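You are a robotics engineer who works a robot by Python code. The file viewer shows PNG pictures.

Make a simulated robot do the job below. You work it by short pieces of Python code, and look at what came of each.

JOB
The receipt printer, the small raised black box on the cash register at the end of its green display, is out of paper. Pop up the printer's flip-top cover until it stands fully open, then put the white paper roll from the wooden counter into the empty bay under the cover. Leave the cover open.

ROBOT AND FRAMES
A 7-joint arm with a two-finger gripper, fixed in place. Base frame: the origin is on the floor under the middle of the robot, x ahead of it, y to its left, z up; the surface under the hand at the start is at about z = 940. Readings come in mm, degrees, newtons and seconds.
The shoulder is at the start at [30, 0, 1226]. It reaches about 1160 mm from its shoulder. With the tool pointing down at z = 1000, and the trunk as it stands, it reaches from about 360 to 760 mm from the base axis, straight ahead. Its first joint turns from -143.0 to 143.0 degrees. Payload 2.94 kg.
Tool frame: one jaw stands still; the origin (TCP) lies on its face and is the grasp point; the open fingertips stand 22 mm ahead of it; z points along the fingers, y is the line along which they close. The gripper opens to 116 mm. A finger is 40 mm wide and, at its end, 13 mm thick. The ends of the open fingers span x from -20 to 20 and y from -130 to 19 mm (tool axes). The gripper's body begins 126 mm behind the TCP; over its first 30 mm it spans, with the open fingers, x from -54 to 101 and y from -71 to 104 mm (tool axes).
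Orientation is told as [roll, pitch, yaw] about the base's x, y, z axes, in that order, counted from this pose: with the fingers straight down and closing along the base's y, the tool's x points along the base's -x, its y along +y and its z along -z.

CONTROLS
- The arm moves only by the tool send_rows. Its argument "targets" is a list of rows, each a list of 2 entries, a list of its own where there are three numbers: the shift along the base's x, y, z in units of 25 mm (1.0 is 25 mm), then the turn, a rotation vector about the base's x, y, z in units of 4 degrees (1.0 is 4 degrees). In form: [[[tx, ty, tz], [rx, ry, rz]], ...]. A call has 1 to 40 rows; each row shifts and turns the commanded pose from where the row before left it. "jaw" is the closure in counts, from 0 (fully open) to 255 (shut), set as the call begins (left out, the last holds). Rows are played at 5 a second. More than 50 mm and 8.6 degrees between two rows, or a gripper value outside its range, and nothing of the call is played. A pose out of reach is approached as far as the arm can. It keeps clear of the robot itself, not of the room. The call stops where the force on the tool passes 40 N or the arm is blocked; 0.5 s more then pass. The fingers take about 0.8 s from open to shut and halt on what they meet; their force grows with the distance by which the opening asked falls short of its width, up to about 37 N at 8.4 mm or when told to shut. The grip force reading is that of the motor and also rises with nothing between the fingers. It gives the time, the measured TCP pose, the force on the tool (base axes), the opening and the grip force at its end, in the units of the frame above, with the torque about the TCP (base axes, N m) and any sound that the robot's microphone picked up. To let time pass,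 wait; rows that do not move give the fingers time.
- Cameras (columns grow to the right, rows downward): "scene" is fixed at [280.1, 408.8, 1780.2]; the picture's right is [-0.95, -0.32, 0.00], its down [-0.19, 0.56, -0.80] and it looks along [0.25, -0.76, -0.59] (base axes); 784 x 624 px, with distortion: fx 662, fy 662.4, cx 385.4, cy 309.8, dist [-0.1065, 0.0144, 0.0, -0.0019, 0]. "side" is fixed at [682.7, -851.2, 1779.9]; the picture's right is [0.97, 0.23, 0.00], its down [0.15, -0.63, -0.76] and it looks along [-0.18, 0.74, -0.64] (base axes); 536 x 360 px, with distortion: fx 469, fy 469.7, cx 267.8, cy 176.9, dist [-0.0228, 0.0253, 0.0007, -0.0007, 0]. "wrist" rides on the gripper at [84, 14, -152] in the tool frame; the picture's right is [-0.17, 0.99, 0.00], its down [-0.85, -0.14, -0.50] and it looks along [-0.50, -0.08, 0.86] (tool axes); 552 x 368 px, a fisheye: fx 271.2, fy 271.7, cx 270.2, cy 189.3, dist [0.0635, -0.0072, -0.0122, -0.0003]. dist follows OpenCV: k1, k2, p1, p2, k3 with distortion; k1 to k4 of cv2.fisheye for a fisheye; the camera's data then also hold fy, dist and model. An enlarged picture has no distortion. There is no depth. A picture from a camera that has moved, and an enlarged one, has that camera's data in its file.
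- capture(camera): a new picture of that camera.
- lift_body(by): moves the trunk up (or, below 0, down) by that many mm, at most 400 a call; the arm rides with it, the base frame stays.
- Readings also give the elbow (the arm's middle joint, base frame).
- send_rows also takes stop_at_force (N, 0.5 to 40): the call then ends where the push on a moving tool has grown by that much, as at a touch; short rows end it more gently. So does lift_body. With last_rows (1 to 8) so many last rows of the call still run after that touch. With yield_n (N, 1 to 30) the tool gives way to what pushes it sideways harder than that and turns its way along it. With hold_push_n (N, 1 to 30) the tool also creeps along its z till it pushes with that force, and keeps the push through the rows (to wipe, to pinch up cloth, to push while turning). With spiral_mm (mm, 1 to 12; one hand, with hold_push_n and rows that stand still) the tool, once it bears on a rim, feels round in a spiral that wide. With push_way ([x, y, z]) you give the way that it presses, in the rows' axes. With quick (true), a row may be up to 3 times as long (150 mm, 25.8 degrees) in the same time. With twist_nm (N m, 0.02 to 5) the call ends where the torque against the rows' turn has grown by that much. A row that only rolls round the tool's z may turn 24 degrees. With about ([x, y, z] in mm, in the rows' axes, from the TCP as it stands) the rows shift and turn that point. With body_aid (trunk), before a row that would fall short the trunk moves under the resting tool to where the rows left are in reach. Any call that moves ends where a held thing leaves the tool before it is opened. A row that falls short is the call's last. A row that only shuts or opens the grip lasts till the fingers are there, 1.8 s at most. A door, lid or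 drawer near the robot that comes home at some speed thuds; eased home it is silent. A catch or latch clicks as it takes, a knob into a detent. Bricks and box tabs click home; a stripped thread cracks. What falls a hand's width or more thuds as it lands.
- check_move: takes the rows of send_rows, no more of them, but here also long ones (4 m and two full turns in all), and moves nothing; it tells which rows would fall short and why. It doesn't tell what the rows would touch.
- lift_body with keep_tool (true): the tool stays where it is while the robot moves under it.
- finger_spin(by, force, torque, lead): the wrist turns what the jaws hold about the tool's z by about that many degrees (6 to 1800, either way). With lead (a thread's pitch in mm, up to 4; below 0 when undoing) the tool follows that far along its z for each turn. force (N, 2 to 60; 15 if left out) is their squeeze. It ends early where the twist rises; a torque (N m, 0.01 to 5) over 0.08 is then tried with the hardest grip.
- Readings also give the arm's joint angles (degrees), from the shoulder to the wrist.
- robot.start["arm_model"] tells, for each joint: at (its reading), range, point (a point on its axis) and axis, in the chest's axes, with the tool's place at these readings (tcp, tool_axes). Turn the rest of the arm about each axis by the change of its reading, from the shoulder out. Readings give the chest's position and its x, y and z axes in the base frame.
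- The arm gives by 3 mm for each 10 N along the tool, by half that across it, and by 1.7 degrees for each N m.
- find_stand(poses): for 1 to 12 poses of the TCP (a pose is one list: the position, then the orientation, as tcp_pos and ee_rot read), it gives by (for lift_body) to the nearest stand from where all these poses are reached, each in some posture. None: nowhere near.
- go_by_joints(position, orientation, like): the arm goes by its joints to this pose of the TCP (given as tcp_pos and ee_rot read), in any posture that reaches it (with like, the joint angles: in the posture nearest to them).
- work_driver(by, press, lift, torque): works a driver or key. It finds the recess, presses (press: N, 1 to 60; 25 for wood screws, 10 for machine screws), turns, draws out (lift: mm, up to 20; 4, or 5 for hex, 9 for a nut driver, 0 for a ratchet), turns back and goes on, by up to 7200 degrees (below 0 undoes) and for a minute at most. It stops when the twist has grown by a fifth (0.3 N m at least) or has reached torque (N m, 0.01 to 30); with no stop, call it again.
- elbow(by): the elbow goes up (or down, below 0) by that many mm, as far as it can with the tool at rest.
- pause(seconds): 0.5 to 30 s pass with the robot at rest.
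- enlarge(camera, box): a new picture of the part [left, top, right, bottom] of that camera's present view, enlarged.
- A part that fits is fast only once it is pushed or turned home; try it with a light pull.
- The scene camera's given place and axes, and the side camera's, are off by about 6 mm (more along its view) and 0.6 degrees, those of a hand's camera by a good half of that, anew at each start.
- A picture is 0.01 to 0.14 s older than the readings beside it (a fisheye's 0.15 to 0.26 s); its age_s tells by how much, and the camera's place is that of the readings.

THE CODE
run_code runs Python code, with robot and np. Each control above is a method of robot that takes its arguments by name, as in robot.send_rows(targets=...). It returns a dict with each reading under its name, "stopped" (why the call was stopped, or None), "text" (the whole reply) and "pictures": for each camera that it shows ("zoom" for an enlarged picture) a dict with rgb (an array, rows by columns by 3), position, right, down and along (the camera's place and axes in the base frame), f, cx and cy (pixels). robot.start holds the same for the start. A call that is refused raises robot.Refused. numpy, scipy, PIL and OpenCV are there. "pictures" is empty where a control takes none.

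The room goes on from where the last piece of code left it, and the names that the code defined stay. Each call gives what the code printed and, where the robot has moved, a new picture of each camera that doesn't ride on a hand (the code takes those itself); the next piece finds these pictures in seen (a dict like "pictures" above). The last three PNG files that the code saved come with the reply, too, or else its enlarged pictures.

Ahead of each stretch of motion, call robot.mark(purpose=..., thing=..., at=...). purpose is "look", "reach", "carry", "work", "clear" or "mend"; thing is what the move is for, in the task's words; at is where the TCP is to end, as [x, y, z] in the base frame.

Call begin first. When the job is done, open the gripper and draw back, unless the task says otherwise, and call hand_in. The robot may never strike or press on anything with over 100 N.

Request:
begin()

```text
The code runs in /workdir/runs/start0.
t: 0.0
tcp_pos: [411.8, -304.0, 1434.6]
ee_rot: [0.2, 0.1, 0.0]
contact_force: [-0.8, -0.4, 0.2]
ft_torque: [-0.06, -0.03, -0.01]
grip_width: 116.1
grasp_force: 0.1
joint angles: [29.5, 7.2, 5.5, 14.3, -10.4, 33.6, -35.6]
elbow: [225.7, -170.8, 1757.4]
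trunk travel left (down, up): [-404.0, 86.0]
chest position: [1.9, -1.4, 1310.5]
chest axes: [[1.0, 0.0004, -0.0013], [-0.0004, 1.0, 0.0011], [0.0013, -0.0011, 1.0]]
at 0 s; pictures: scene, side
```

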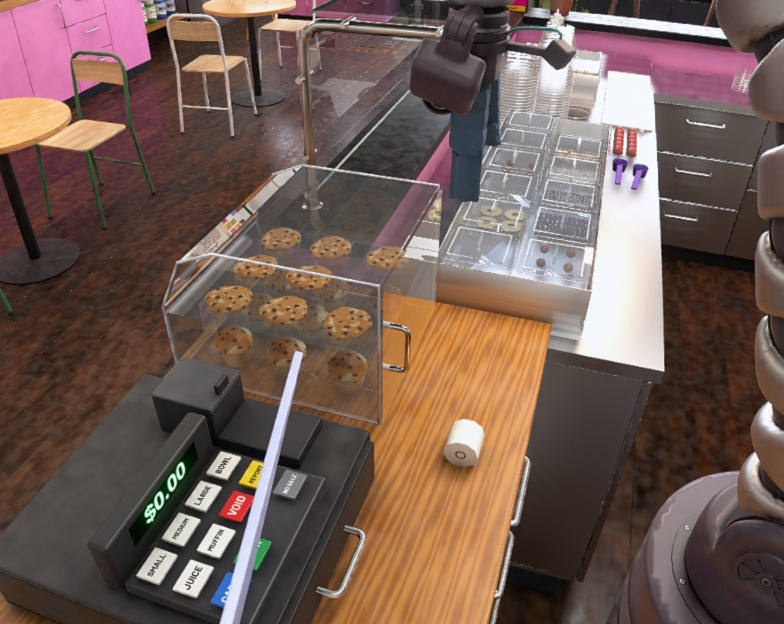

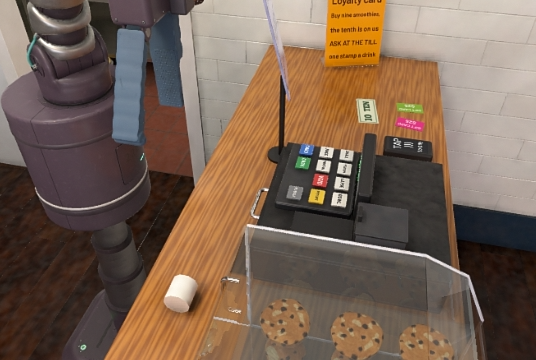

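```python
from PIL import Image
print(robot.start.keys())
print(robot.start['arm_model'])
for k,v in robot.start['pictures'].items():
    print(k,{a:b for a,b in v.items() if a!='rgb'})
r1=robot.enlarge(camera='scene',box=[130,330,350,500])
r2=robot.enlarge(camera='side',box=[280,170,430,270])
r3=robot.capture(camera='wrist')
for n,r in (('a',r1),('b',r2),('c',r3)):
    for k,v in r['pictures'].items():
        print(k,v['rgb'].shape,{a:b for a,b in v.items() if a!='rgb'})
        Image.fromarray(v['rgb']).save(n+'.png')
```

```text
dict_keys(['stopped', 'text', 't', 'tcp_pos', 'ee_rot', 'contact_force', 'ft_torque', 'grip_width', 'grasp_force', 'joint angles', 'elbow', 'trunk travel left (down, up)', 'chest position', 'chest axes', 'pictures', 'arm_model'])
{'at': [29.45, 7.22, 5.51, 14.25, -10.42, 33.59, -35.59], 'range': [[-141.0, 141.0], [-24.0, 37.0], [-36.0, 36.0], [-17.0, 37.0], [-164.0, 164.0], [-39.0, 39.0], [-172.0, 172.0]], 'point': [[28.4, 1.3, -84.0], [50.4, -11.0, 134.7], [90.8, -41.2, 261.3], [222.0, -168.9, 449.1], [276.5, -207.8, 462.0], [407.1, -301.1, 390.4], [407.2, -301.2, 330.4]], 'axis': [[0.0013, -0.0011, -1.0], [1.4751, 2.6123, -0.001], [1.6195, -0.9148, -0.7351], [2.1755, 3.2806, 0.7104], [0.7991, -0.5708, 0.1888], [1.7437, 2.4412, 0.0002], [0.0016, -0.0011, -1.0]], 'slides': [False, False, False, False, False, False, False], 'tcp': [407.5, -301.4, 127.4], 'tool_axes': [[-1.0, -0.0008, -0.0016], [-0.0008, 1.0, -0.0011], [0.0016, -0.0011, -1.0]]}
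scene {'position': array([ 280.1,  408.8, 1780.2]), 'right': array([-0.9487, -0.3163,  0.    ]), 'down': array([-0.1878,  0.5634, -0.8046]), 'along': array([ 0.2545, -0.7632, -0.5939]), 'f': 662.0, 'cx': 385.4, 'cy': 309.8, 'fy': 662.4, 'dist': array([-0.1065,  0.0144,  0.    , -0.0019,  0.    ]), 'model': 'radial', 'age_s': 0.117}
wrist {'position': array([ 328.3, -290.7, 1584.6]), 'right': array([0.1644, 0.9864, 0.0019]), 'down': array([ 0.8535, -0.1432,  0.5011]), 'along': array([ 0.4945, -0.0808, -0.8654]), 'f': 271.2, 'cx': 270.2, 'cy': 189.3, 'fy': 271.7, 'dist': array([ 0.0635, -0.0072, -0.0122, -0.0003]), 'model': 'fisheye', 'age_s': 0.19}
side {'position': array([ 682.7, -851.2, 1779.9]), 'right': array([0.9726, 0.2325, 0.    ]), 'down': array([ 0.1498, -0.6268, -0.7647]), 'along': array([-0.1778,  0.7437, -0.6444]), 'f': 469.0, 'cx': 267.8, 'cy': 176.9, 'fy': 469.7, 'dist': array([-0.0228,  0.0253,  0.0007, -0.0007,  0.    ]), 'model': 'radial', 'age_s': 0.116}
zoom (630, 784, 3) {'position': array([ 280.1,  408.8, 1780.2]), 'right': array([-0.9487, -0.3163,  0.    ]), 'down': array([-0.1878,  0.5634, -0.8046]), 'along': array([ 0.2545, -0.7632, -0.5939]), 'f': 2297.9, 'cx': 906.6, 'cy': -57.9, 'age_s': 0.117}
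zoom (357, 536, 3) {'position': array([ 682.7, -851.2, 1779.9]), 'right': array([0.9726, 0.2325, 0.    ]), 'down': array([ 0.1498, -0.6268, -0.7647]), 'along': array([-0.1778,  0.7437, -0.6444]), 'f': 1669.1, 'cx': -43.4, 'cy': 25.1, 'age_s': 0.116}
wrist (368, 552, 3) {'position': array([ 328.3, -290.7, 1584.6]), 'right': array([0.1644, 0.9864, 0.0019]), 'down': array([ 0.8535, -0.1432,  0.5011]), 'along': array([ 0.4945, -0.0808, -0.8654]), 'f': 271.2, 'cx': 270.2, 'cy': 189.3, 'fy': 271.7, 'dist': array([ 0.0635, -0.0072, -0.0122, -0.0003]), 'model': 'fisheye', 'age_s': 0.19}
at 0 s; pictures: a.png, b.png, c.png
```

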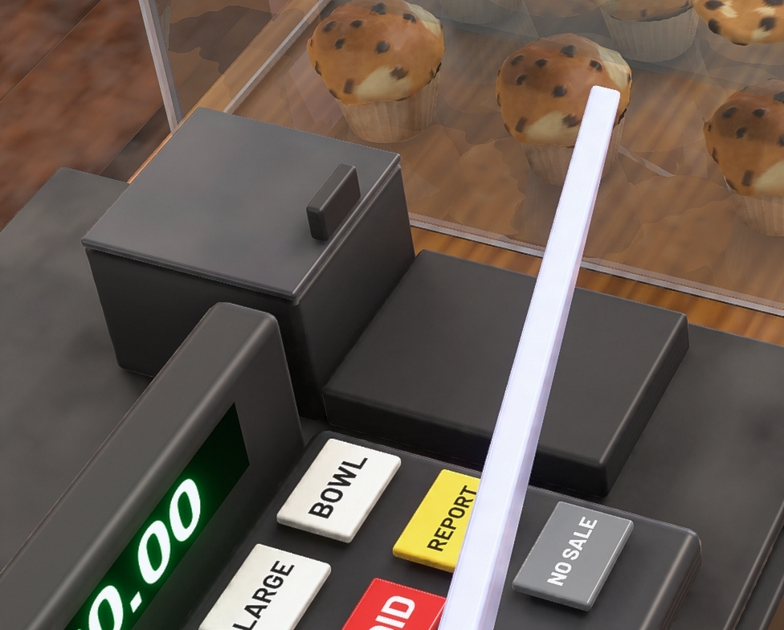

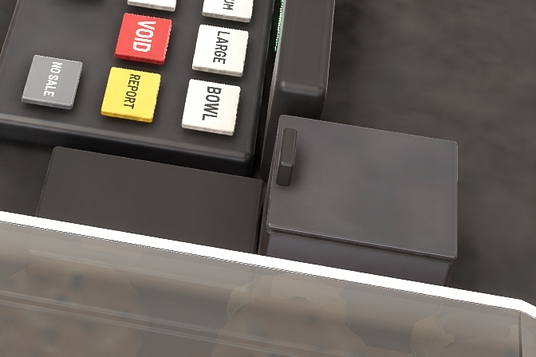

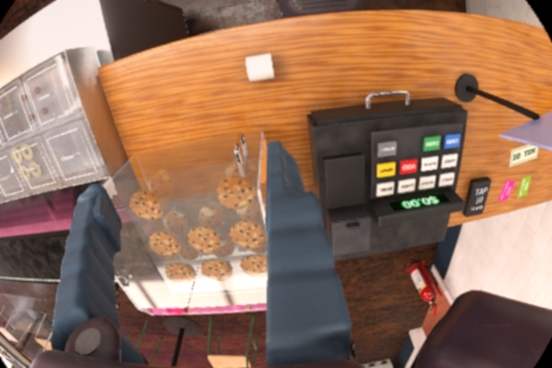

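```python
import cv2
from scipy.spatial.transform import Rotation as Rot
def ray(p,u,v):
    fx=p['f'];fy=p.get('fy',fx)
    K=np.array([[fx,0,p['cx']],[0,fy,p['cy']],[0,0,1.]])
    pt=np.array([[[u,v]]],float)
    if p.get('model')=='fisheye': x,y=cv2.fisheye.undistortPoints(pt,K,np.array(p['dist']))[0,0]
    elif 'dist' in p: x,y=cv2.undistortPoints(pt,K,np.array(p['dist']))[0,0]
    else: x,y=(u-p['cx'])/fx,(v-p['cy'])/fy
    d=x*np.array(p['right'])+y*np.array(p['down'])+np.array(p['along'])
    return np.array(p['position'],float),d/np.linalg.norm(d)
def proj(p,X):
    X=np.atleast_2d(np.array(X,float))-p['position']
    c=np.stack([X@p['right'],X@p['down'],X@p['along']],1)
    fx=p['f'];fy=p.get('fy',fx)
    K=np.array([[fx,0,p['cx']],[0,fy,p['cy']],[0,0,1.]])
    if p.get('model')=='fisheye': return cv2.fisheye.projectPoints(c[None],np.zeros(3),np.zeros(3),K,np.array(p['dist']))[0][0]
    return cv2.projectPoints(c,np.zeros(3),np.zeros(3),K,np.array(p.get('dist',np.zeros(5)),float))[0][:,0]
def tri(*obs):
    A=np.zeros((3,3));b=np.zeros(3);rs=[]
    for p,u,v in obs:
        o,d=ray(p,u,v);M=np.eye(3)-np.outer(d,d);A+=M;b+=M@o;rs.append((o,M))
    X=np.linalg.solve(A,b)
    return X.round(1),[round(float(np.linalg.norm(M@(X-o))),1) for o,M in rs]
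def onz(p,u,v,z):
    o,d=ray(p,u,v);return (o+d*(z-o[2])/d[2]).round(1)
def zoom(cam,box,name=None,s=1):
    p=robot.enlarge(camera=cam,box=box)['pictures']['zoom']
    if name:
        im=Image.fromarray(p['rgb'])
        if s!=1: im=im.resize((im.width*s,im.height*s),Image.BICUBIC)
        im.save(name+'.png')
    return p
A0=r1['pictures']['zoom'];B0=r2['pictures']['zoom'];W0=r3['pictures']['wrist']
S0=robot.start['pictures']['scene'];D0=robot.start['pictures']['side']
print('front left',tri((A0,296,295),(B0,279,116)))
print('front right',tri((A0,400,155),(B0,267,228)))
print('back left',tri((A0,82,240),(B0,457,141)))
print('back right',tri((A0,198,107),(B0,457,259)))
A1=zoom('scene',[430,405,510,480],'a')
B1=zoom('side',[145,268,220,318],'b')
W1=zoom('wrist',[215,38,305,98],'c')
```

```text
front left (array([ 706.3, -129.8, 1128.2]), [7.0, 7.0])
front right (array([ 708.1, -217.7, 1127.2]), [7.2, 7.2])
back left (array([ 804.4, -128.2, 1129.3]), [6.3, 6.3])
back right (array([ 806.2, -216.6, 1127.5]), [6.9, 6.9])
at 0 s; pictures: a.png, b.png, c.png
```

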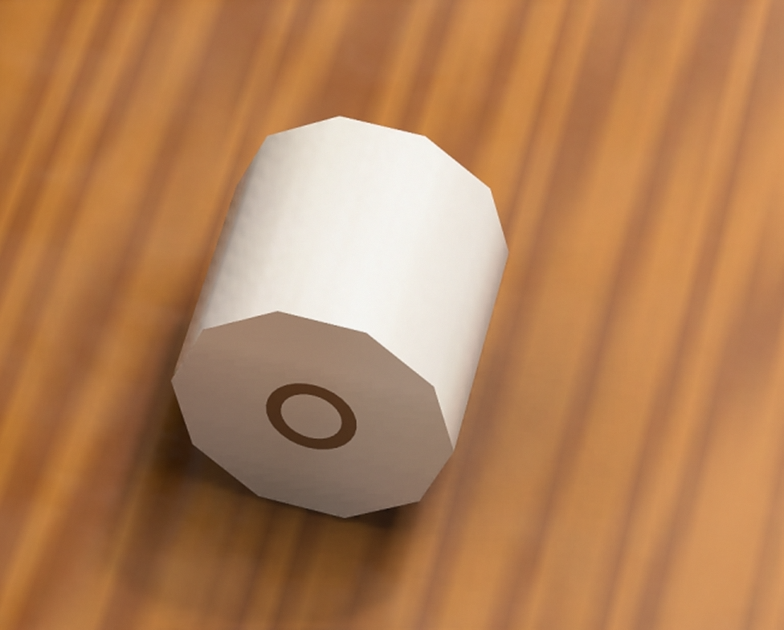

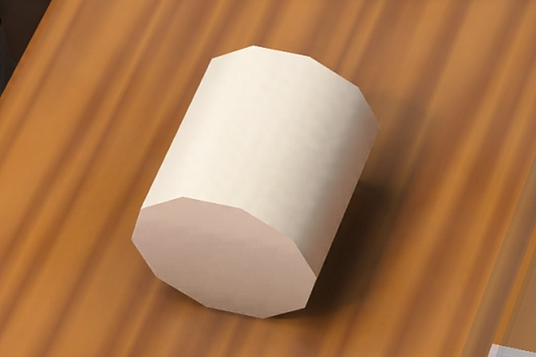

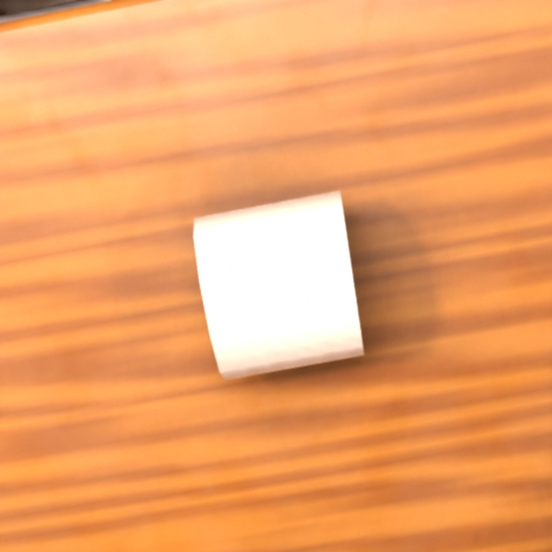

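```python
W2=zoom('wrist',[315,185,395,265],'a',2)
W3=zoom('wrist',[365,120,475,220],'b',2)
A2=zoom('scene',[120,435,330,615],'c')
```

```text
at 0 s; pictures: a.png, b.png, c.png
```

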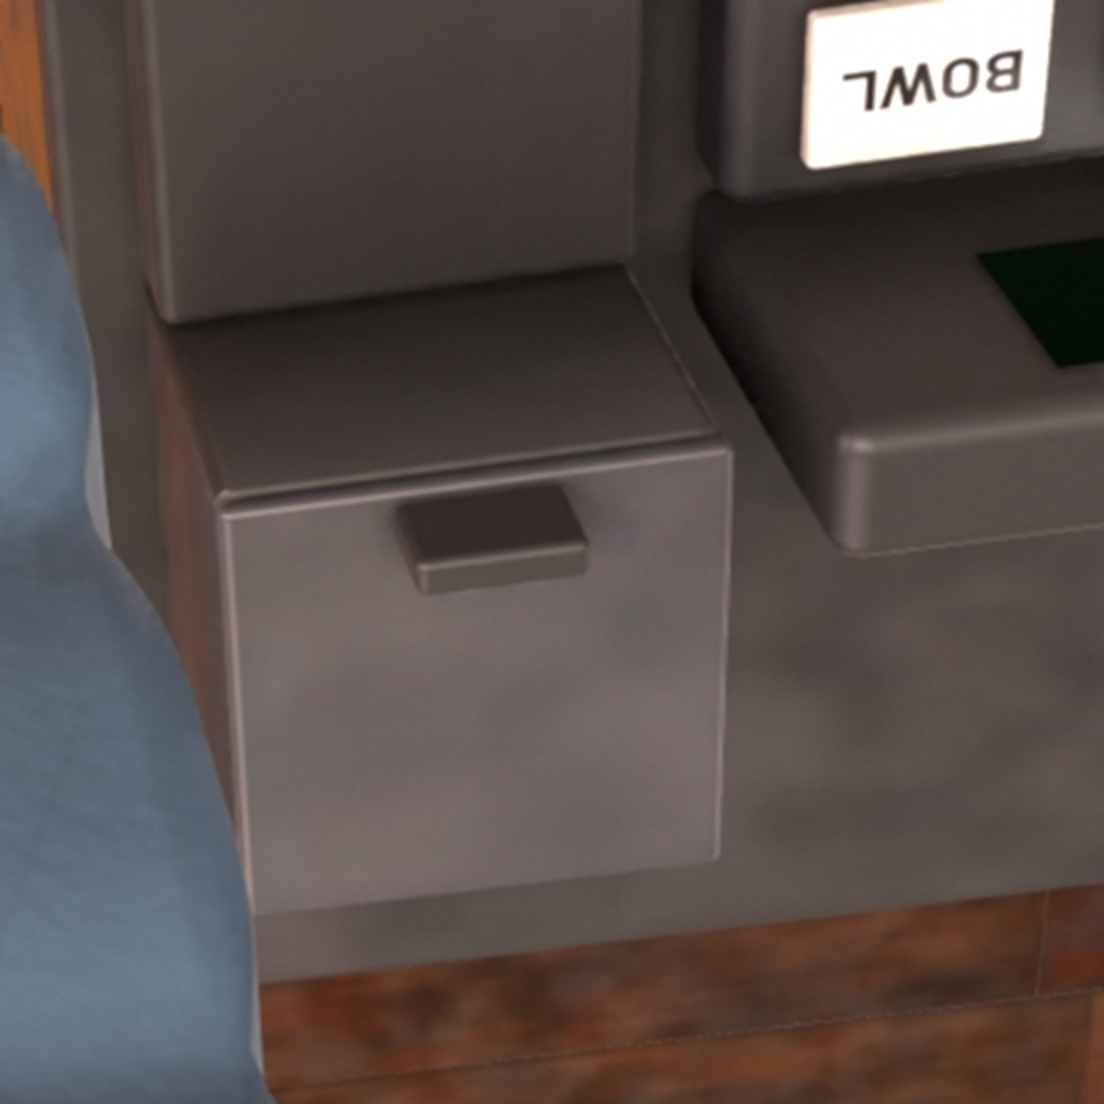

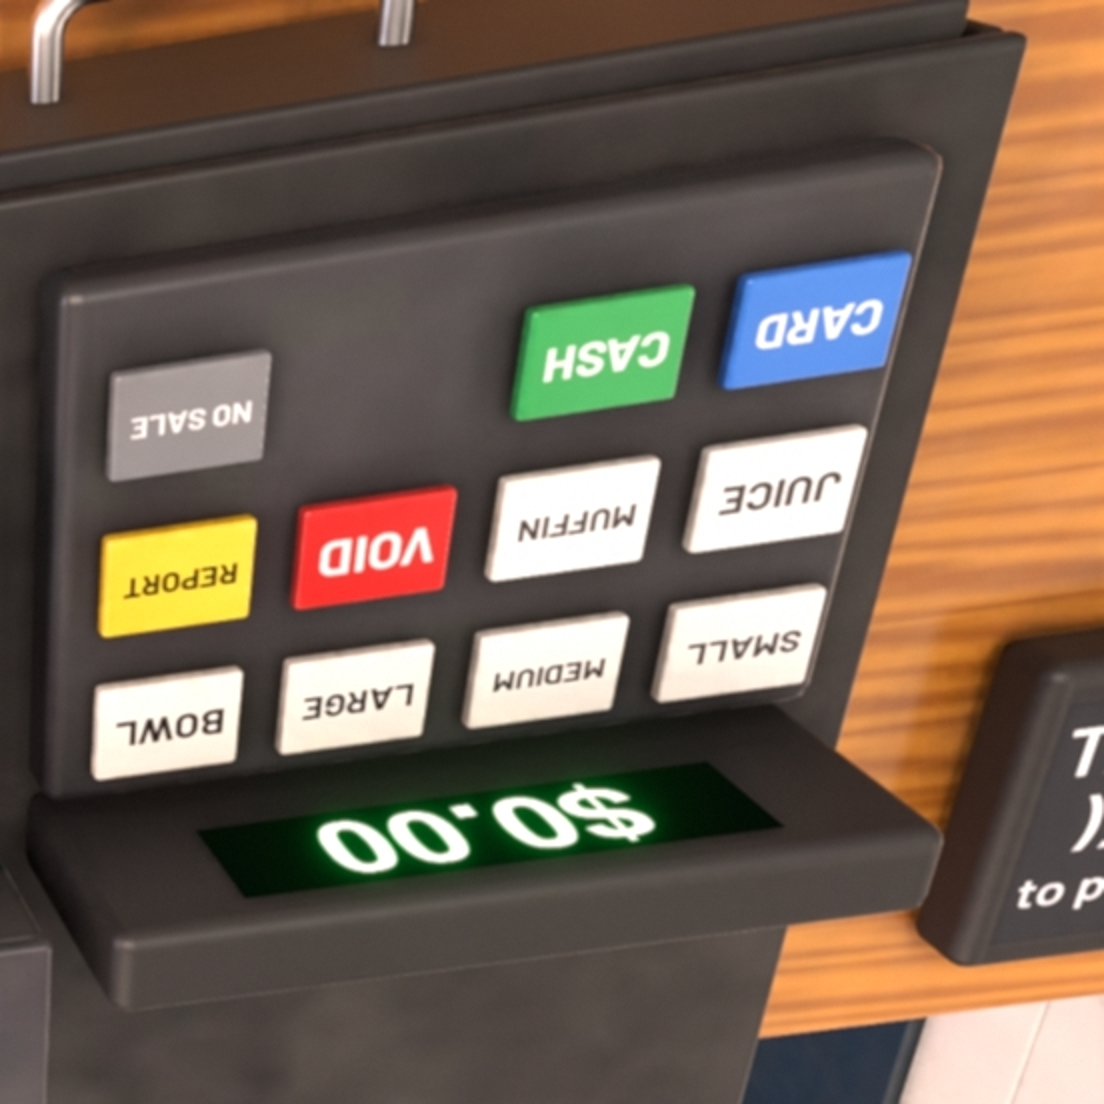

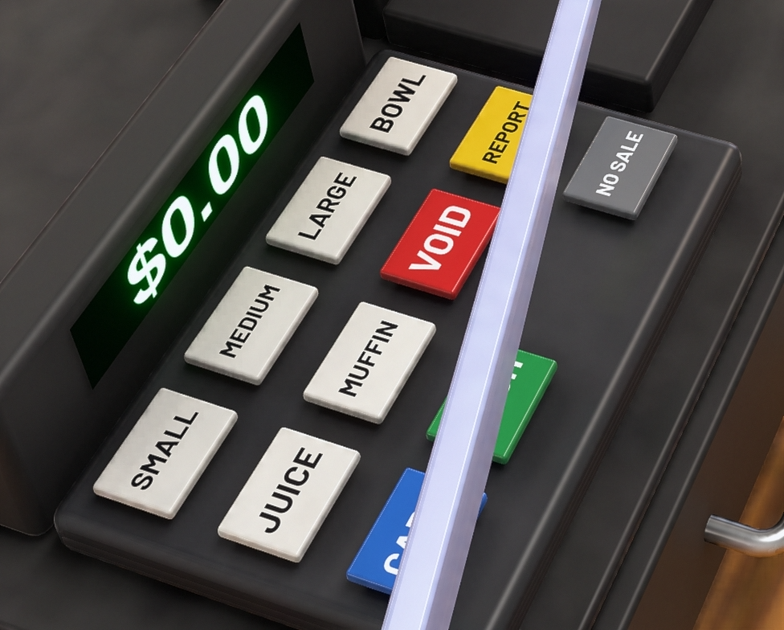

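```python
B2=zoom('side',[265,135,385,215],'a',2)
A3=zoom('scene',[420,100,540,210],'b')
B3=zoom('side',[80,60,215,150],'c',2)
```

```text
at 0 s; pictures: a.png, b.png, c.png
```

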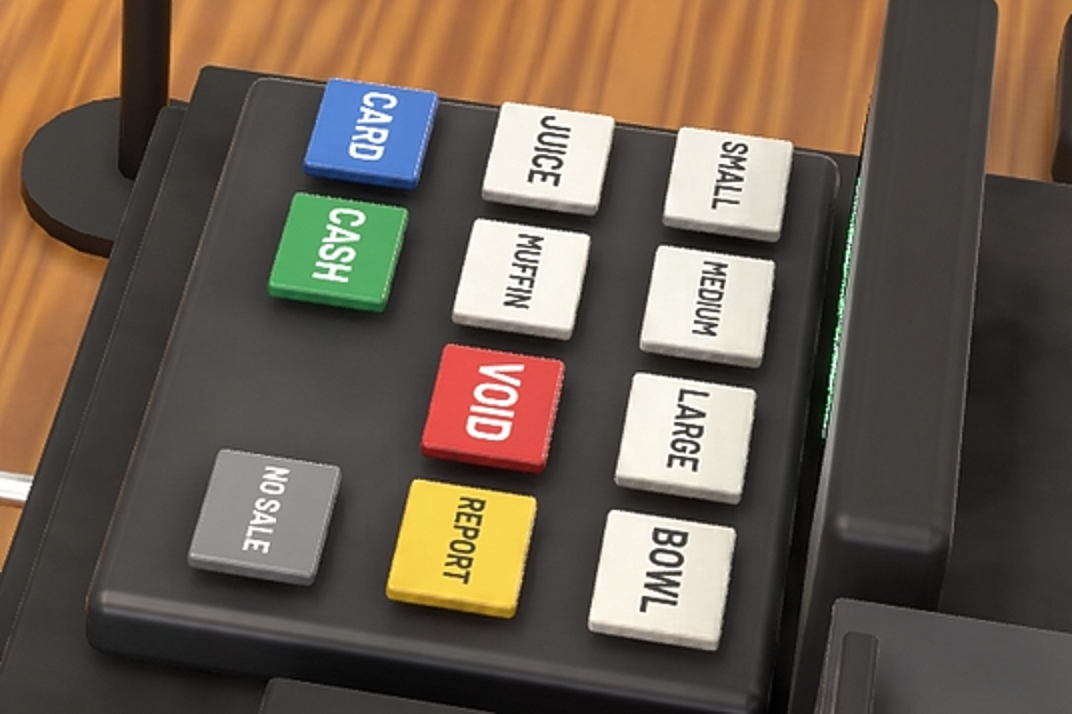

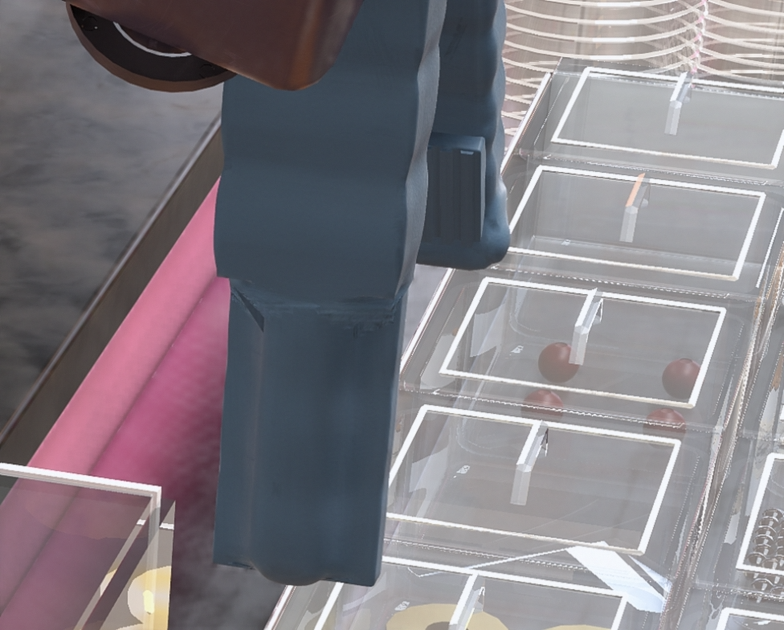

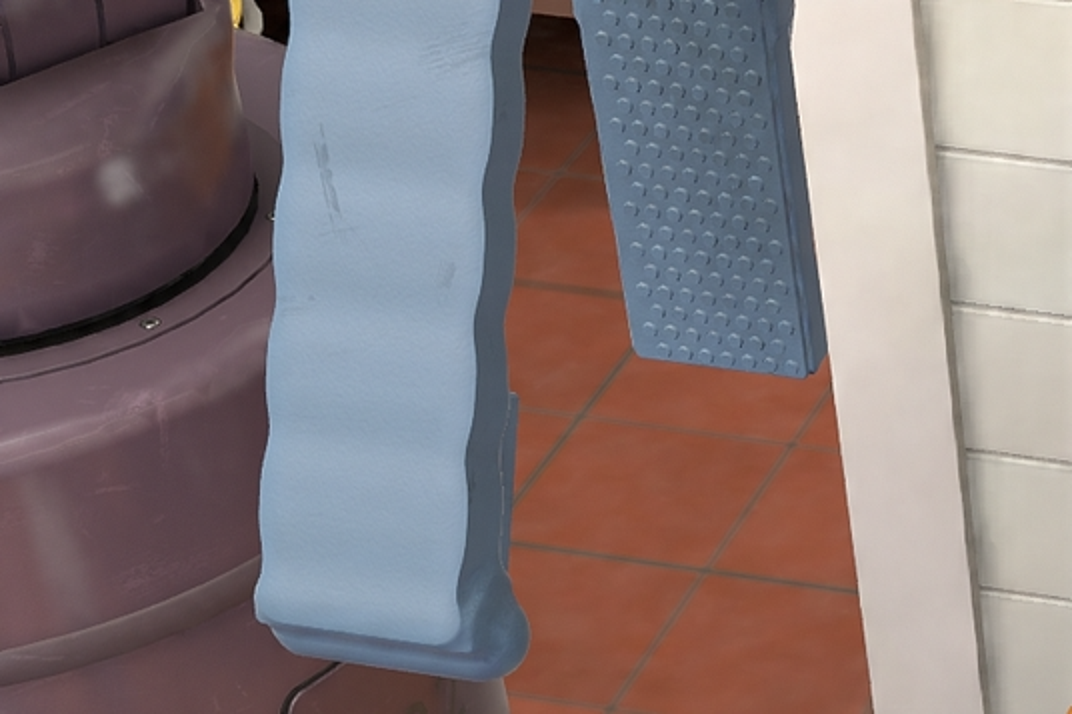

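```python
from scipy.optimize import least_squares
R0=np.diag([-1.,1,-1])
def toolR(rpy): return Rot.from_euler('xyz',rpy,degrees=True).as_matrix()@R0
st=robot.start
def tag(p,cam,r=None):
    p['cam']=cam
    if cam=='wrist': p['Rt']=toolR(r['ee_rot'])
    return p
for p in (A0,A1,A2,A3,S0): tag(p,'scene')
for p in (B0,B1,B2,B3,D0): tag(p,'side')
for p in (W0,W1,W2,W3): tag(p,'wrist',st)
idx={'scene':0,'side':1,'wrist':2}
def cor(p,c=None):
    c=CAL if c is None else c
    k=c[6*idx[p['cam']]:][:6];t=k[:3];w=np.radians(k[3:])
    if p['cam']=='wrist': t=p['Rt']@t;w=p['Rt']@w
    R=Rot.from_rotvec(w).as_matrix();q=dict(p)
    q['position']=p['position']+t
    for a in('right','down','along'): q[a]=R@p[a]
    return q
h=lambda p,u,v:(p,(u-.5)/2,(v-.5)/2)
OBS={
'bowl':[(A2,399,104),h(B2,664,575),h(W3,167,724)],
'small':[(A2,165.5,450),h(B2,729.5,180),h(W3,741,644)],
'juice':[(A2,290,491),h(B2,549,154.5),h(W3,776.5,490)],
'nosale':[(A2,621,166),h(B2,266,511),h(W3,189,416)],
'muffin':[(A2,370.5,359.5),h(B2,522,274),h(W3,574,519)],
'cFL':[(A0,296,295),(B0,279,116),h(W2,729,448)],
'cFR':[(A0,400,155),(B0,267,228),h(W2,224,517)],
'cBL':[(A0,82,240),(B0,457,141),h(W2,719,857)],
'cBR':[(A0,198,107),(B0,457,259),h(W2,252,914)],
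'tFR':[(A0,356,168),(B0,279,165),h(W2,420,567)],
'tFL':[(A0,322,213),(B0,284,128),h(W2,587,544)],
'tBL':[(A0,307,208),(B0,297,129),h(W2,586,572)],
'tBR':[(A0,341,164),(B0,292,167),h(W2,424,594)],
'r++':[(A1,277,311),(B1,310,56)],'r-+':[(A1,367,333),(B1,254,45)],
'r+-':[(A1,340,116),(B1,241,208)],'r--':[(A1,426,136),(B1,184,197)],
'rc':[(A1,343,316),(B1,256,181),(W1,278,285)],
}
T0=np.array(st['tcp_pos'])
KN=[(T0+[0,0,-22],h(B3,722.5,367),2.),(T0+[0,11,-22],(A3,295.5,576),3.)]
def bundle():
    names=list(OBS);X0=np.array([tri(*OBS[n])[0] for n in names])
    sig=np.array([4,4,4,.4,.4,.4]*2+[2.2,2.2,2.2,.23,.23,.23])
    def f(x):
        c=x[:18];X=x[18:].reshape(-1,3);r=list(c/sig)
        for n,P in zip(names,X):
            for p,u,v in OBS[n]:
                o,d=ray(cor(p,c),u,v);r+=list(np.cross(d,P-o)/.5)
        for P,(p,u,v),s in KN:
            o,d=ray(cor(p,c),u,v);r+=list(np.cross(d,P-o)/s)
        return np.array(r)
    s=least_squares(f,np.r_[np.zeros(18),X0.ravel()])
    print('cost',s.cost);print(s.x[:18].reshape(3,6).round(2))
    return s.x[:18],dict(zip(names,s.x[18:].reshape(-1,3)))
CAL,PT=bundle()
def tric(*obs): return tri(*[(cor(p),u,v) for p,u,v in obs])
for n in PT: print(n,tric(*OBS[n]))
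A4=tag(zoom('scene',[150,150,460,440],'a'),'scene')
B4=tag(zoom('side',[200,190,500,360],'b',2),'side')
B5=tag(zoom('side',[200,0,400,170],'c',2),'side')
```

```text
cost 15.843352485591854
[[-1.06  1.98  2.09  0.2   0.71 -0.04]
 [ 1.95  3.68 -1.89 -0.2  -0.06 -0.31]
 [-0.44 -0.85  0.64  0.05 -0.29  0.05]]
bowl (array([ 666.7,  -79.3, 1074.4]), [0.1, 0.4, 0.3])
small (array([ 666.5,   84.5, 1074.5]), [0.2, 0.3, 0.1])
juice (array([ 616.6,   84.1, 1074.9]), [0.1, 0.2, 0.2])
nosale (array([ 567. ,  -79.5, 1075.4]), [0.2, 0.4, 0.3])
muffin (array([ 616.5,   29.6, 1075.1]), [0.0, 0.1, 0.0])
cFL (array([ 706.9, -128.5, 1119.8]), [0.2, 0.4, 0.5])
cFR (array([ 708.1, -216.1, 1119. ]), [0.1, 0.7, 0.6])
cBL (array([ 805.3, -127.3, 1119.7]), [0.3, 0.7, 0.4])
cBR (array([ 806.6, -215.3, 1118.3]), [0.4, 0.2, 0.5])
tFR (array([ 709.6, -186.2, 1137.2]), [0.2, 0.5, 0.5])
tFL (array([ 709.4, -157.7, 1137.6]), [0.4, 0.3, 0.3])
tBL (array([ 716.1, -157.7, 1137.9]), [0.1, 0.7, 0.6])
tBR (array([ 716.4, -185.8, 1137.1]), [0.3, 0.4, 0.4])
r++ (array([ 387.1, -294.6,  995.6]), [0.0, 0.0])
r-+ (array([ 369.8, -294.7,  995.7]), [0.1, 0.1])
r+- (array([ 387. , -348.3,  995.6]), [0.1, 0.1])
r-- (array([ 370. , -348.5,  995.5]), [0.1, 0.1])
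rc (array([ 377.7, -321.6,  968.9]), [0.5, 0.1, 0.3])
at 0 s; pictures: a.png, b.png, c.png
```

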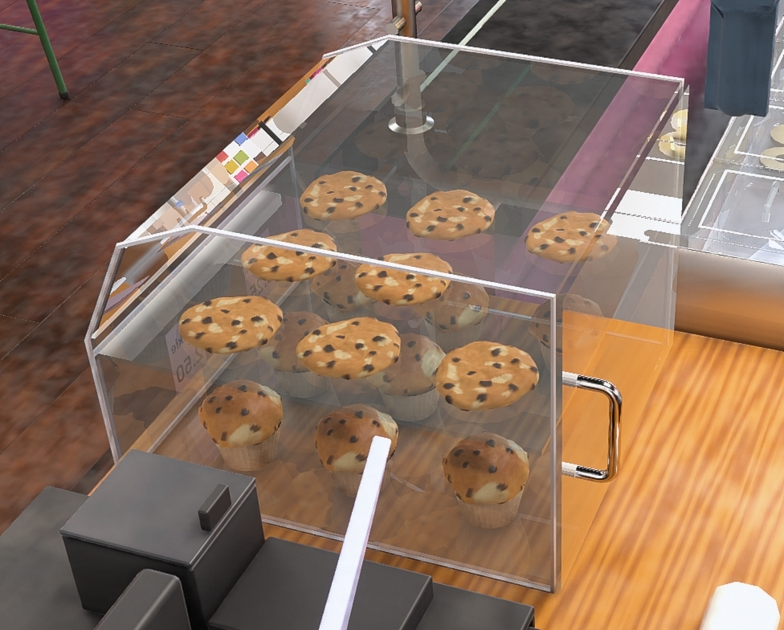

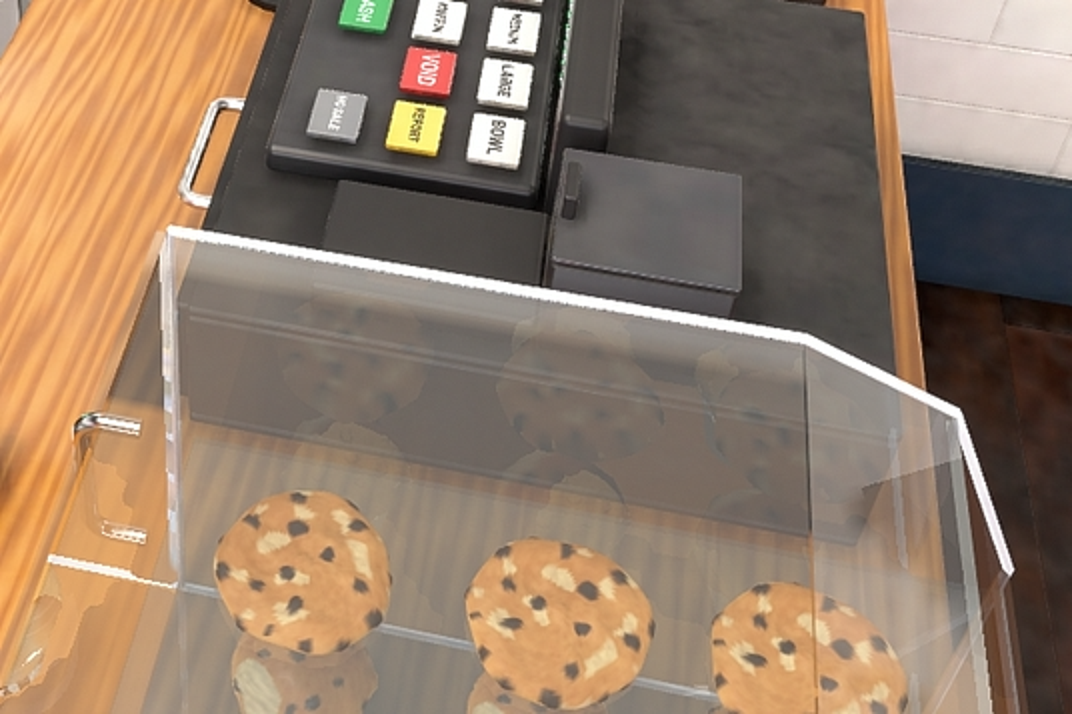

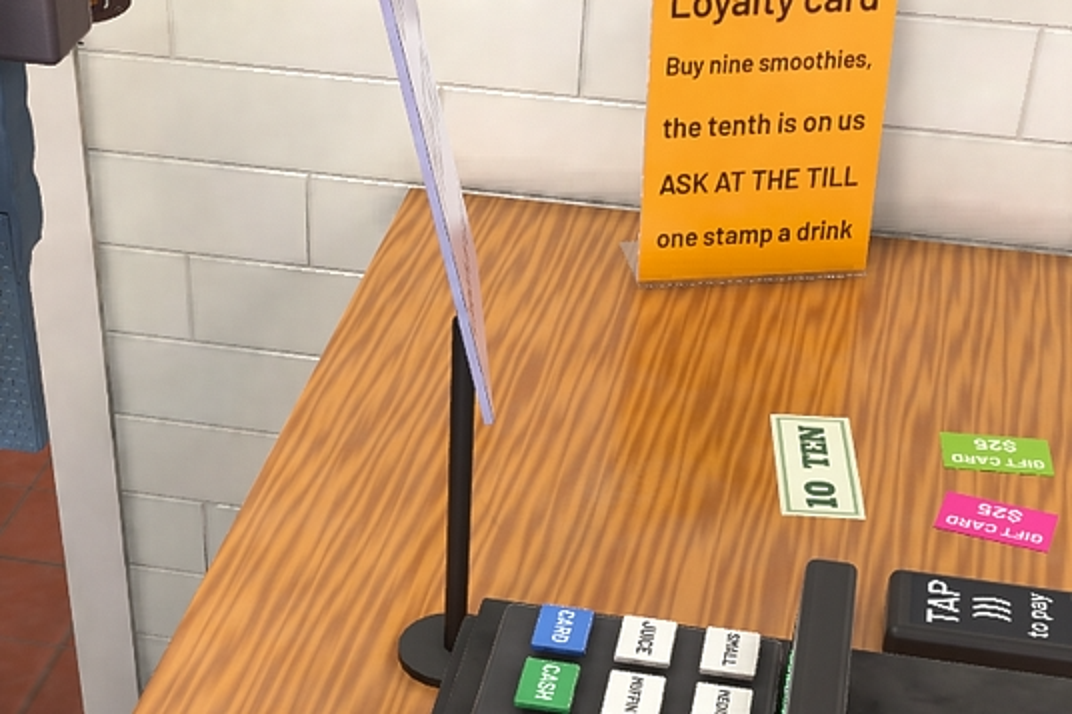

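```python
print('case top front',tric((A4,555,295),h(B4,170,230)))
print('case top back',tric((A4,192,227),h(B4,806,338)))
print('case 2',tric((A4,119,245),h(B4,960,410)))
print('case bottom',onz(cor(A4),555,590,942))
print('handle top',tric((A4,612,388),h(B4,82,422)))
print('display corner',tric((A0,270,318),h(B2,842,522),h(W2,853,445)))
print('display corner b',tric((A0,220,304),h(B2,945,537),h(W2,850,550)))
print('low block',tric((A0,605,466),(B0,54,148)),tric((A0,324,390),(B0,262,180),h(W2,630,262)))
print('sign lower',tric(h(B5,487,423),(W0,499,135)))
print('sign base',tric((D0,279,155),(W0,466,87)))
A5=tag(zoom('scene',[390,0,600,170],'a'),'scene')
B6=tag(zoom('side',[60,0,260,150],'b',2),'side')
A6=tag(zoom('scene',[145,350,255,440],'c'),'scene')
```

```text
case top front (array([ 533.2, -343.4, 1230.5]), [0.5, 0.5])
case top back (array([ 812.9, -341.1, 1228.5]), [0.1, 0.1])
case 2 (array([ 882. , -341. , 1198.9]), [1.3, 1.3])
case bottom [ 530.9 -342.9  942. ]
handle top (array([ 498.9, -381.6, 1129.3]), [1.4, 1.4])
display corner (array([ 705.8, -109. , 1126.2]), [0.1, 0.7, 0.7])
display corner b (array([ 728.8, -108.9, 1126.3]), [0.7, 1.1, 0.4])
low block (array([ 577.5, -129.3, 1065.7]), [0.3, 0.3]) (array([ 703.3, -128.7, 1066.3]), [0.7, 0.3, 0.8])
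sign lower (array([ 511.4,  112.7, 1191. ]), [0.3, 0.3])
sign base (array([472.9, 206.7, 949.7]), [1.3, 1.3])
at 0 s; pictures: a.png, b.png, c.png
```

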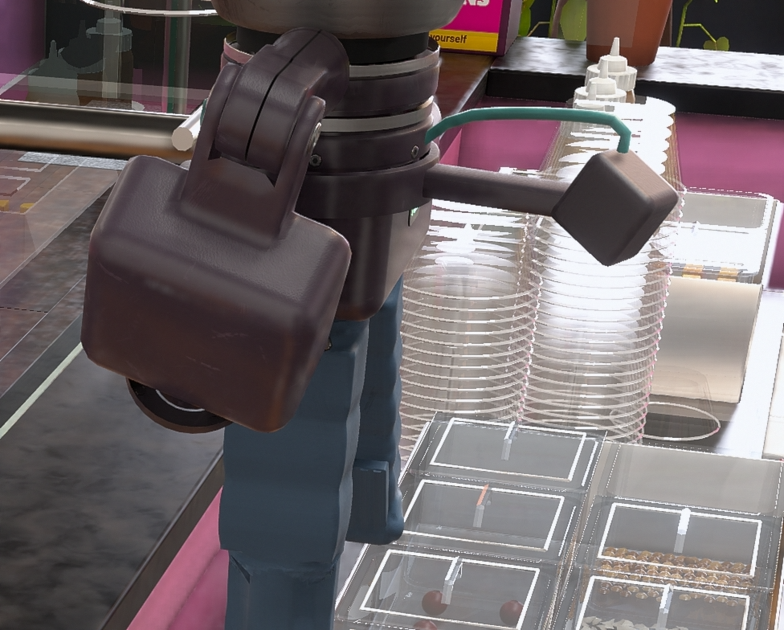

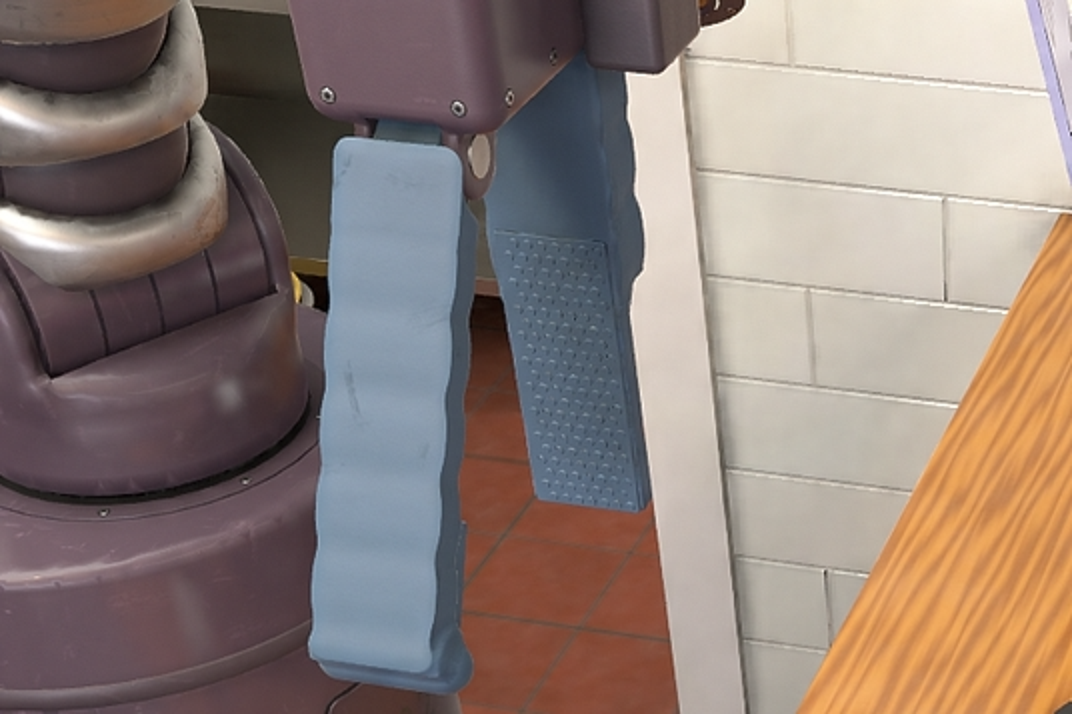

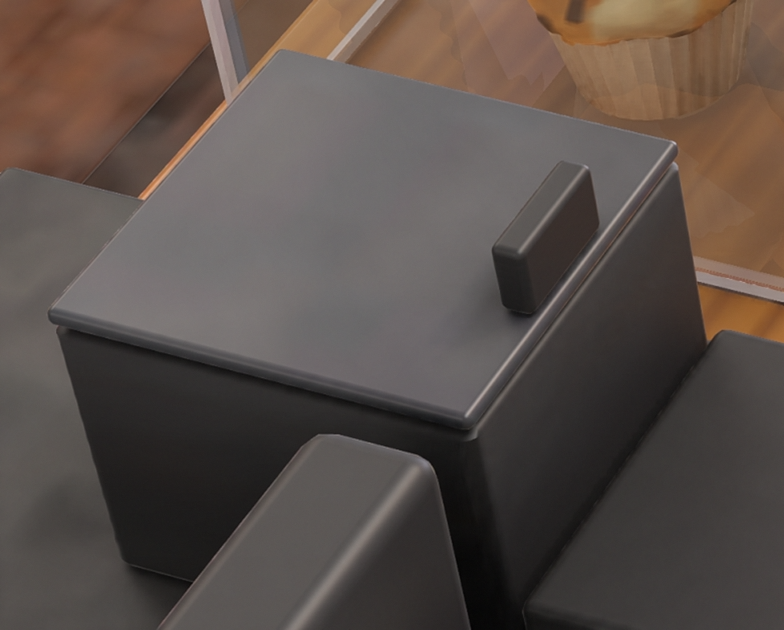

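```python
for pos,ps in (([700,-157,1150],[-60,-45,-30,-15,0]),([820,-157,1230],[-10,0,10,20,30,40]),([850,-157,1220],[-10,0,10,20,30]),([756,-145,1105],[-20,-10,0]),([378,-294,990],[-20,0,20])):
    for p in ps:
        r=robot.find_stand(poses=[pos+[0,p,0]])
        print(pos,p,r['text'].replace('\n',' | ')[:200])
```

```text
[700, -157, 1150] -60 by: 0.0
[700, -157, 1150] -45 by: 0.0
[700, -157, 1150] -30 by: 0.0
[700, -157, 1150] -15 by: 0.0
[700, -157, 1150] 0 by: 0.0
[820, -157, 1230] -10 by: None
[820, -157, 1230] 0 by: None
[820, -157, 1230] 10 by: None
[820, -157, 1230] 20 by: None
[820, -157, 1230] 30 by: None
[820, -157, 1230] 40 by: None
[850, -157, 1220] -10 by: None
[850, -157, 1220] 0 by: None
[850, -157, 1220] 10 by: None
[850, -157, 1220] 20 by: None
[850, -157, 1220] 30 by: None
[756, -145, 1105] -20 by: 0.0
[756, -145, 1105] -10 by: 0.0
[756, -145, 1105] 0 by: None
[378, -294, 990] -20 by: 0.0
[378, -294, 990] 0 by: 0.0
[378, -294, 990] 20 by: 0.0
at 0 s; pictures: scene, side
```

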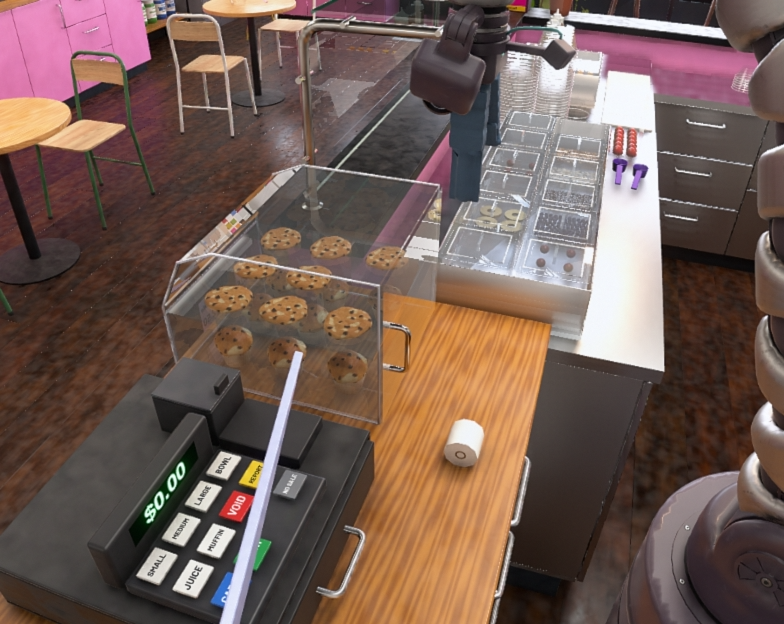

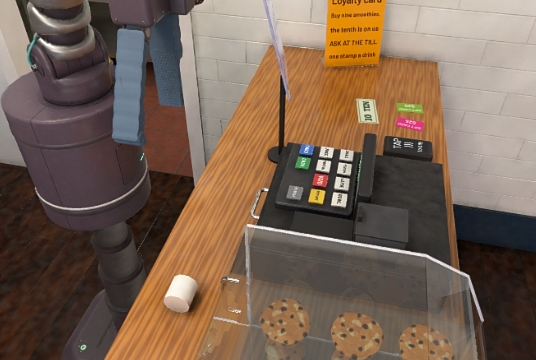

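```python
def rows_to(p0,R0_,p1,R1,n=1):
    d=(np.array(p1,float)-p0)/25/n
    w=np.degrees(Rot.from_matrix(R1@R0_.T).as_rotvec())/4/n
    return [[d.tolist(),w.tolist()] for _ in range(n)]
P=np.array(st['tcp_pos']);RR=toolR(st['ee_rot'])
r=robot.check_move(targets=rows_to(P,RR,[700,-157,1150],toolR([0,-60,0])))
print({k:v for k,v in r.items() if k!='pictures'})
for pos in ([720,-157,1190],[745,-157,1215],[770,-157,1230],[800,-157,1235],[830,-157,1230],[850,-157,1200],[750,-145,1180],[750,-145,1110]):
    out=[]
    for p in (-60,-45,-35,-30,-25,-20,-15,-10,-5,0):
        r=robot.find_stand(poses=[pos+[0,p,0]])
        out.append((p,r['by']))
    print(pos,out)
```

```text
{'stopped': None, 'text': 'every row is in reach', 'every row is in reach': ''}
[720, -157, 1190] [(-60, 0.0), (-45, 0.0), (-35, 0.0), (-30, 0.0), (-25, 0.0), (-20, 0.0), (-15, 0.0), (-10, 0.0), (-5, 0.0), (0, 0.0)]
[745, -157, 1215] [(-60, 0.0), (-45, 0.0), (-35, 0.0), (-30, 0.0), (-25, 0.0), (-20, 0.0), (-15, 0.0), (-10, 0.0), (-5, 0.0), (0, None)]
[770, -157, 1230] [(-60, 0.0), (-45, 0.0), (-35, 0.0), (-30, 0.0), (-25, 0.0), (-20, 0.0), (-15, 0.0), (-10, 0.0), (-5, None), (0, None)]
[800, -157, 1235] [(-60, 0.0), (-45, 0.0), (-35, 0.0), (-30, 0.0), (-25, 0.0), (-20, 0.0), (-15, 0.0), (-10, None), (-5, None), (0, None)]
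[830, -157, 1230] [(-60, 0.0), (-45, 0.0), (-35, 0.0), (-30, 0.0), (-25, 0.0), (-20, 0.0), (-15, None), (-10, None), (-5, None), (0, None)]
[850, -157, 1200] [(-60, 0.0), (-45, 0.0), (-35, 0.0), (-30, 0.0), (-25, 0.0), (-20, None), (-15, None), (-10, None), (-5, None), (0, None)]
[750, -145, 1180] [(-60, 0.0), (-45, 0.0), (-35, 0.0), (-30, 0.0), (-25, 0.0), (-20, 0.0), (-15, 0.0), (-10, 0.0), (-5, 0.0), (0, None)]
[750, -145, 1110] [(-60, 0.0), (-45, 0.0), (-35, 0.0), (-30, 0.0), (-25, 0.0), (-20, 0.0), (-15, 0.0), (-10, 0.0), (-5, 0.0), (0, None)]
at 0 s; pictures: scene, side
```

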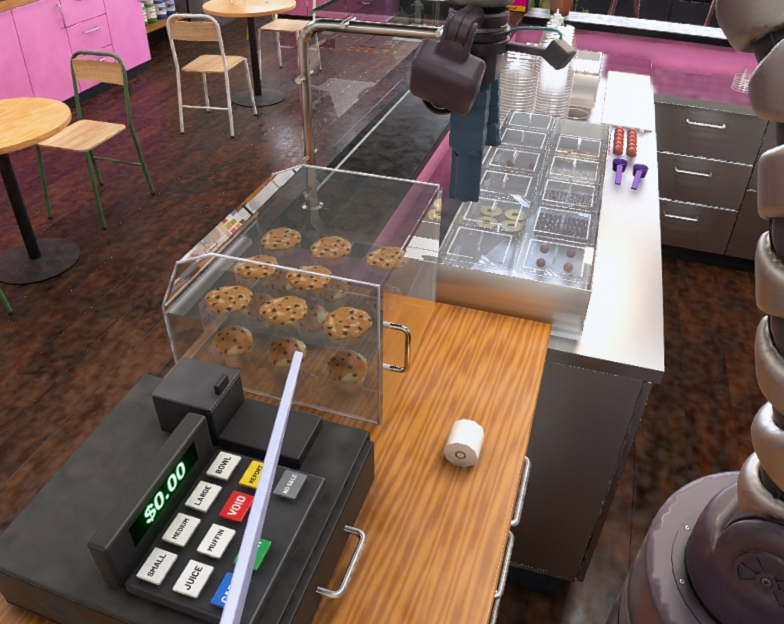

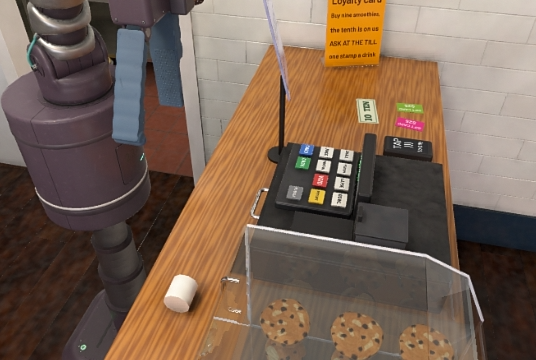

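```python
from scipy.spatial.transform import Slerp
from scipy.interpolate import PchipInterpolator
last=robot.start
def show(r):
    print({k:r[k] for k in ('stopped','t','tcp_pos','ee_rot','contact_force','ft_torque','grip_width','grasp_force','joint angles','elbow') if k in r})
    for k in r:
        if 'sound' in k or 'heard' in k: print(k,r[k])
def poses_to_rows(poses,start=None):
    p,R=start if start is not None else (np.array(last['tcp_pos']),toolR(last['ee_rot']))
    rows=[]
    for q,S in poses:
        rows+=rows_to(p,R,q,S);p,R=np.array(q,float),S
    return rows
def path(way,step=28,astep=5):
    ps=np.array([last['tcp_pos']]+[w[0] for w in way],float)
    Rs=Rot.from_matrix([toolR(last['ee_rot'])]+[toolR(w[1]) for w in way])
    seg=[max(np.linalg.norm(ps[i+1]-ps[i])/step,np.degrees((Rs[i+1]*Rs[i].inv()).magnitude())/astep,1e-3) for i in range(len(way))]
    s=np.r_[0,np.cumsum(seg)];n=max(2,int(np.ceil(s[-1]*1.35)))
    t=np.arange(1,n+1)/n;e=np.clip((0.35*t+0.65*(3*t**2-2*t**3))*s[-1],0,s[-1])
    pp=PchipInterpolator(s,ps)(e);rr=Slerp(s,Rs)(e).as_matrix()
    return poses_to_rows(list(zip(pp,rr)))
def send(rows,**k):
    global last
    last=robot.send_rows(targets=rows,**k);show(last);return last
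rows=path([([664,-150,1176],[0,-60,0])])
c=robot.check_move(targets=rows);print(len(rows),c['text'])
if 'every row' in c['text']:
    robot.mark(purpose='reach',thing="printer's flip-top cover",at=[707,-156,1150])
    send(rows,jaw=150)
    W4=tag(robot.capture(camera='wrist')['pictures']['wrist'],'wrist',last)
    Image.fromarray(W4['rgb']).resize((1104,736),Image.BICUBIC).save('a.png')
    A7=tag(zoom('scene',[160,290,330,430],'b'),'scene')
    B7=tag(zoom('side',[290,160,425,250],'c',2),'side')
```

```text
19 every row is in reach
{'stopped': None, 't': 5.1, 'tcp_pos': [660.4, -150.2, 1177.4], 'ee_rot': [0.2, -60.1, -0.3], 'contact_force': [0.8, -0.2, -0.6], 'ft_torque': [-0.02, 0.02, 0.0], 'grip_width': 47.9, 'grasp_force': 0.1, 'joint angles': [19.2, 12.8, 25.0, 33.6, -26.0, -12.9, -41.2], 'elbow': [278.9, -233.5, 1505.6]}
at 5 s; pictures: scene, side, a.png, b.png, c.png
```

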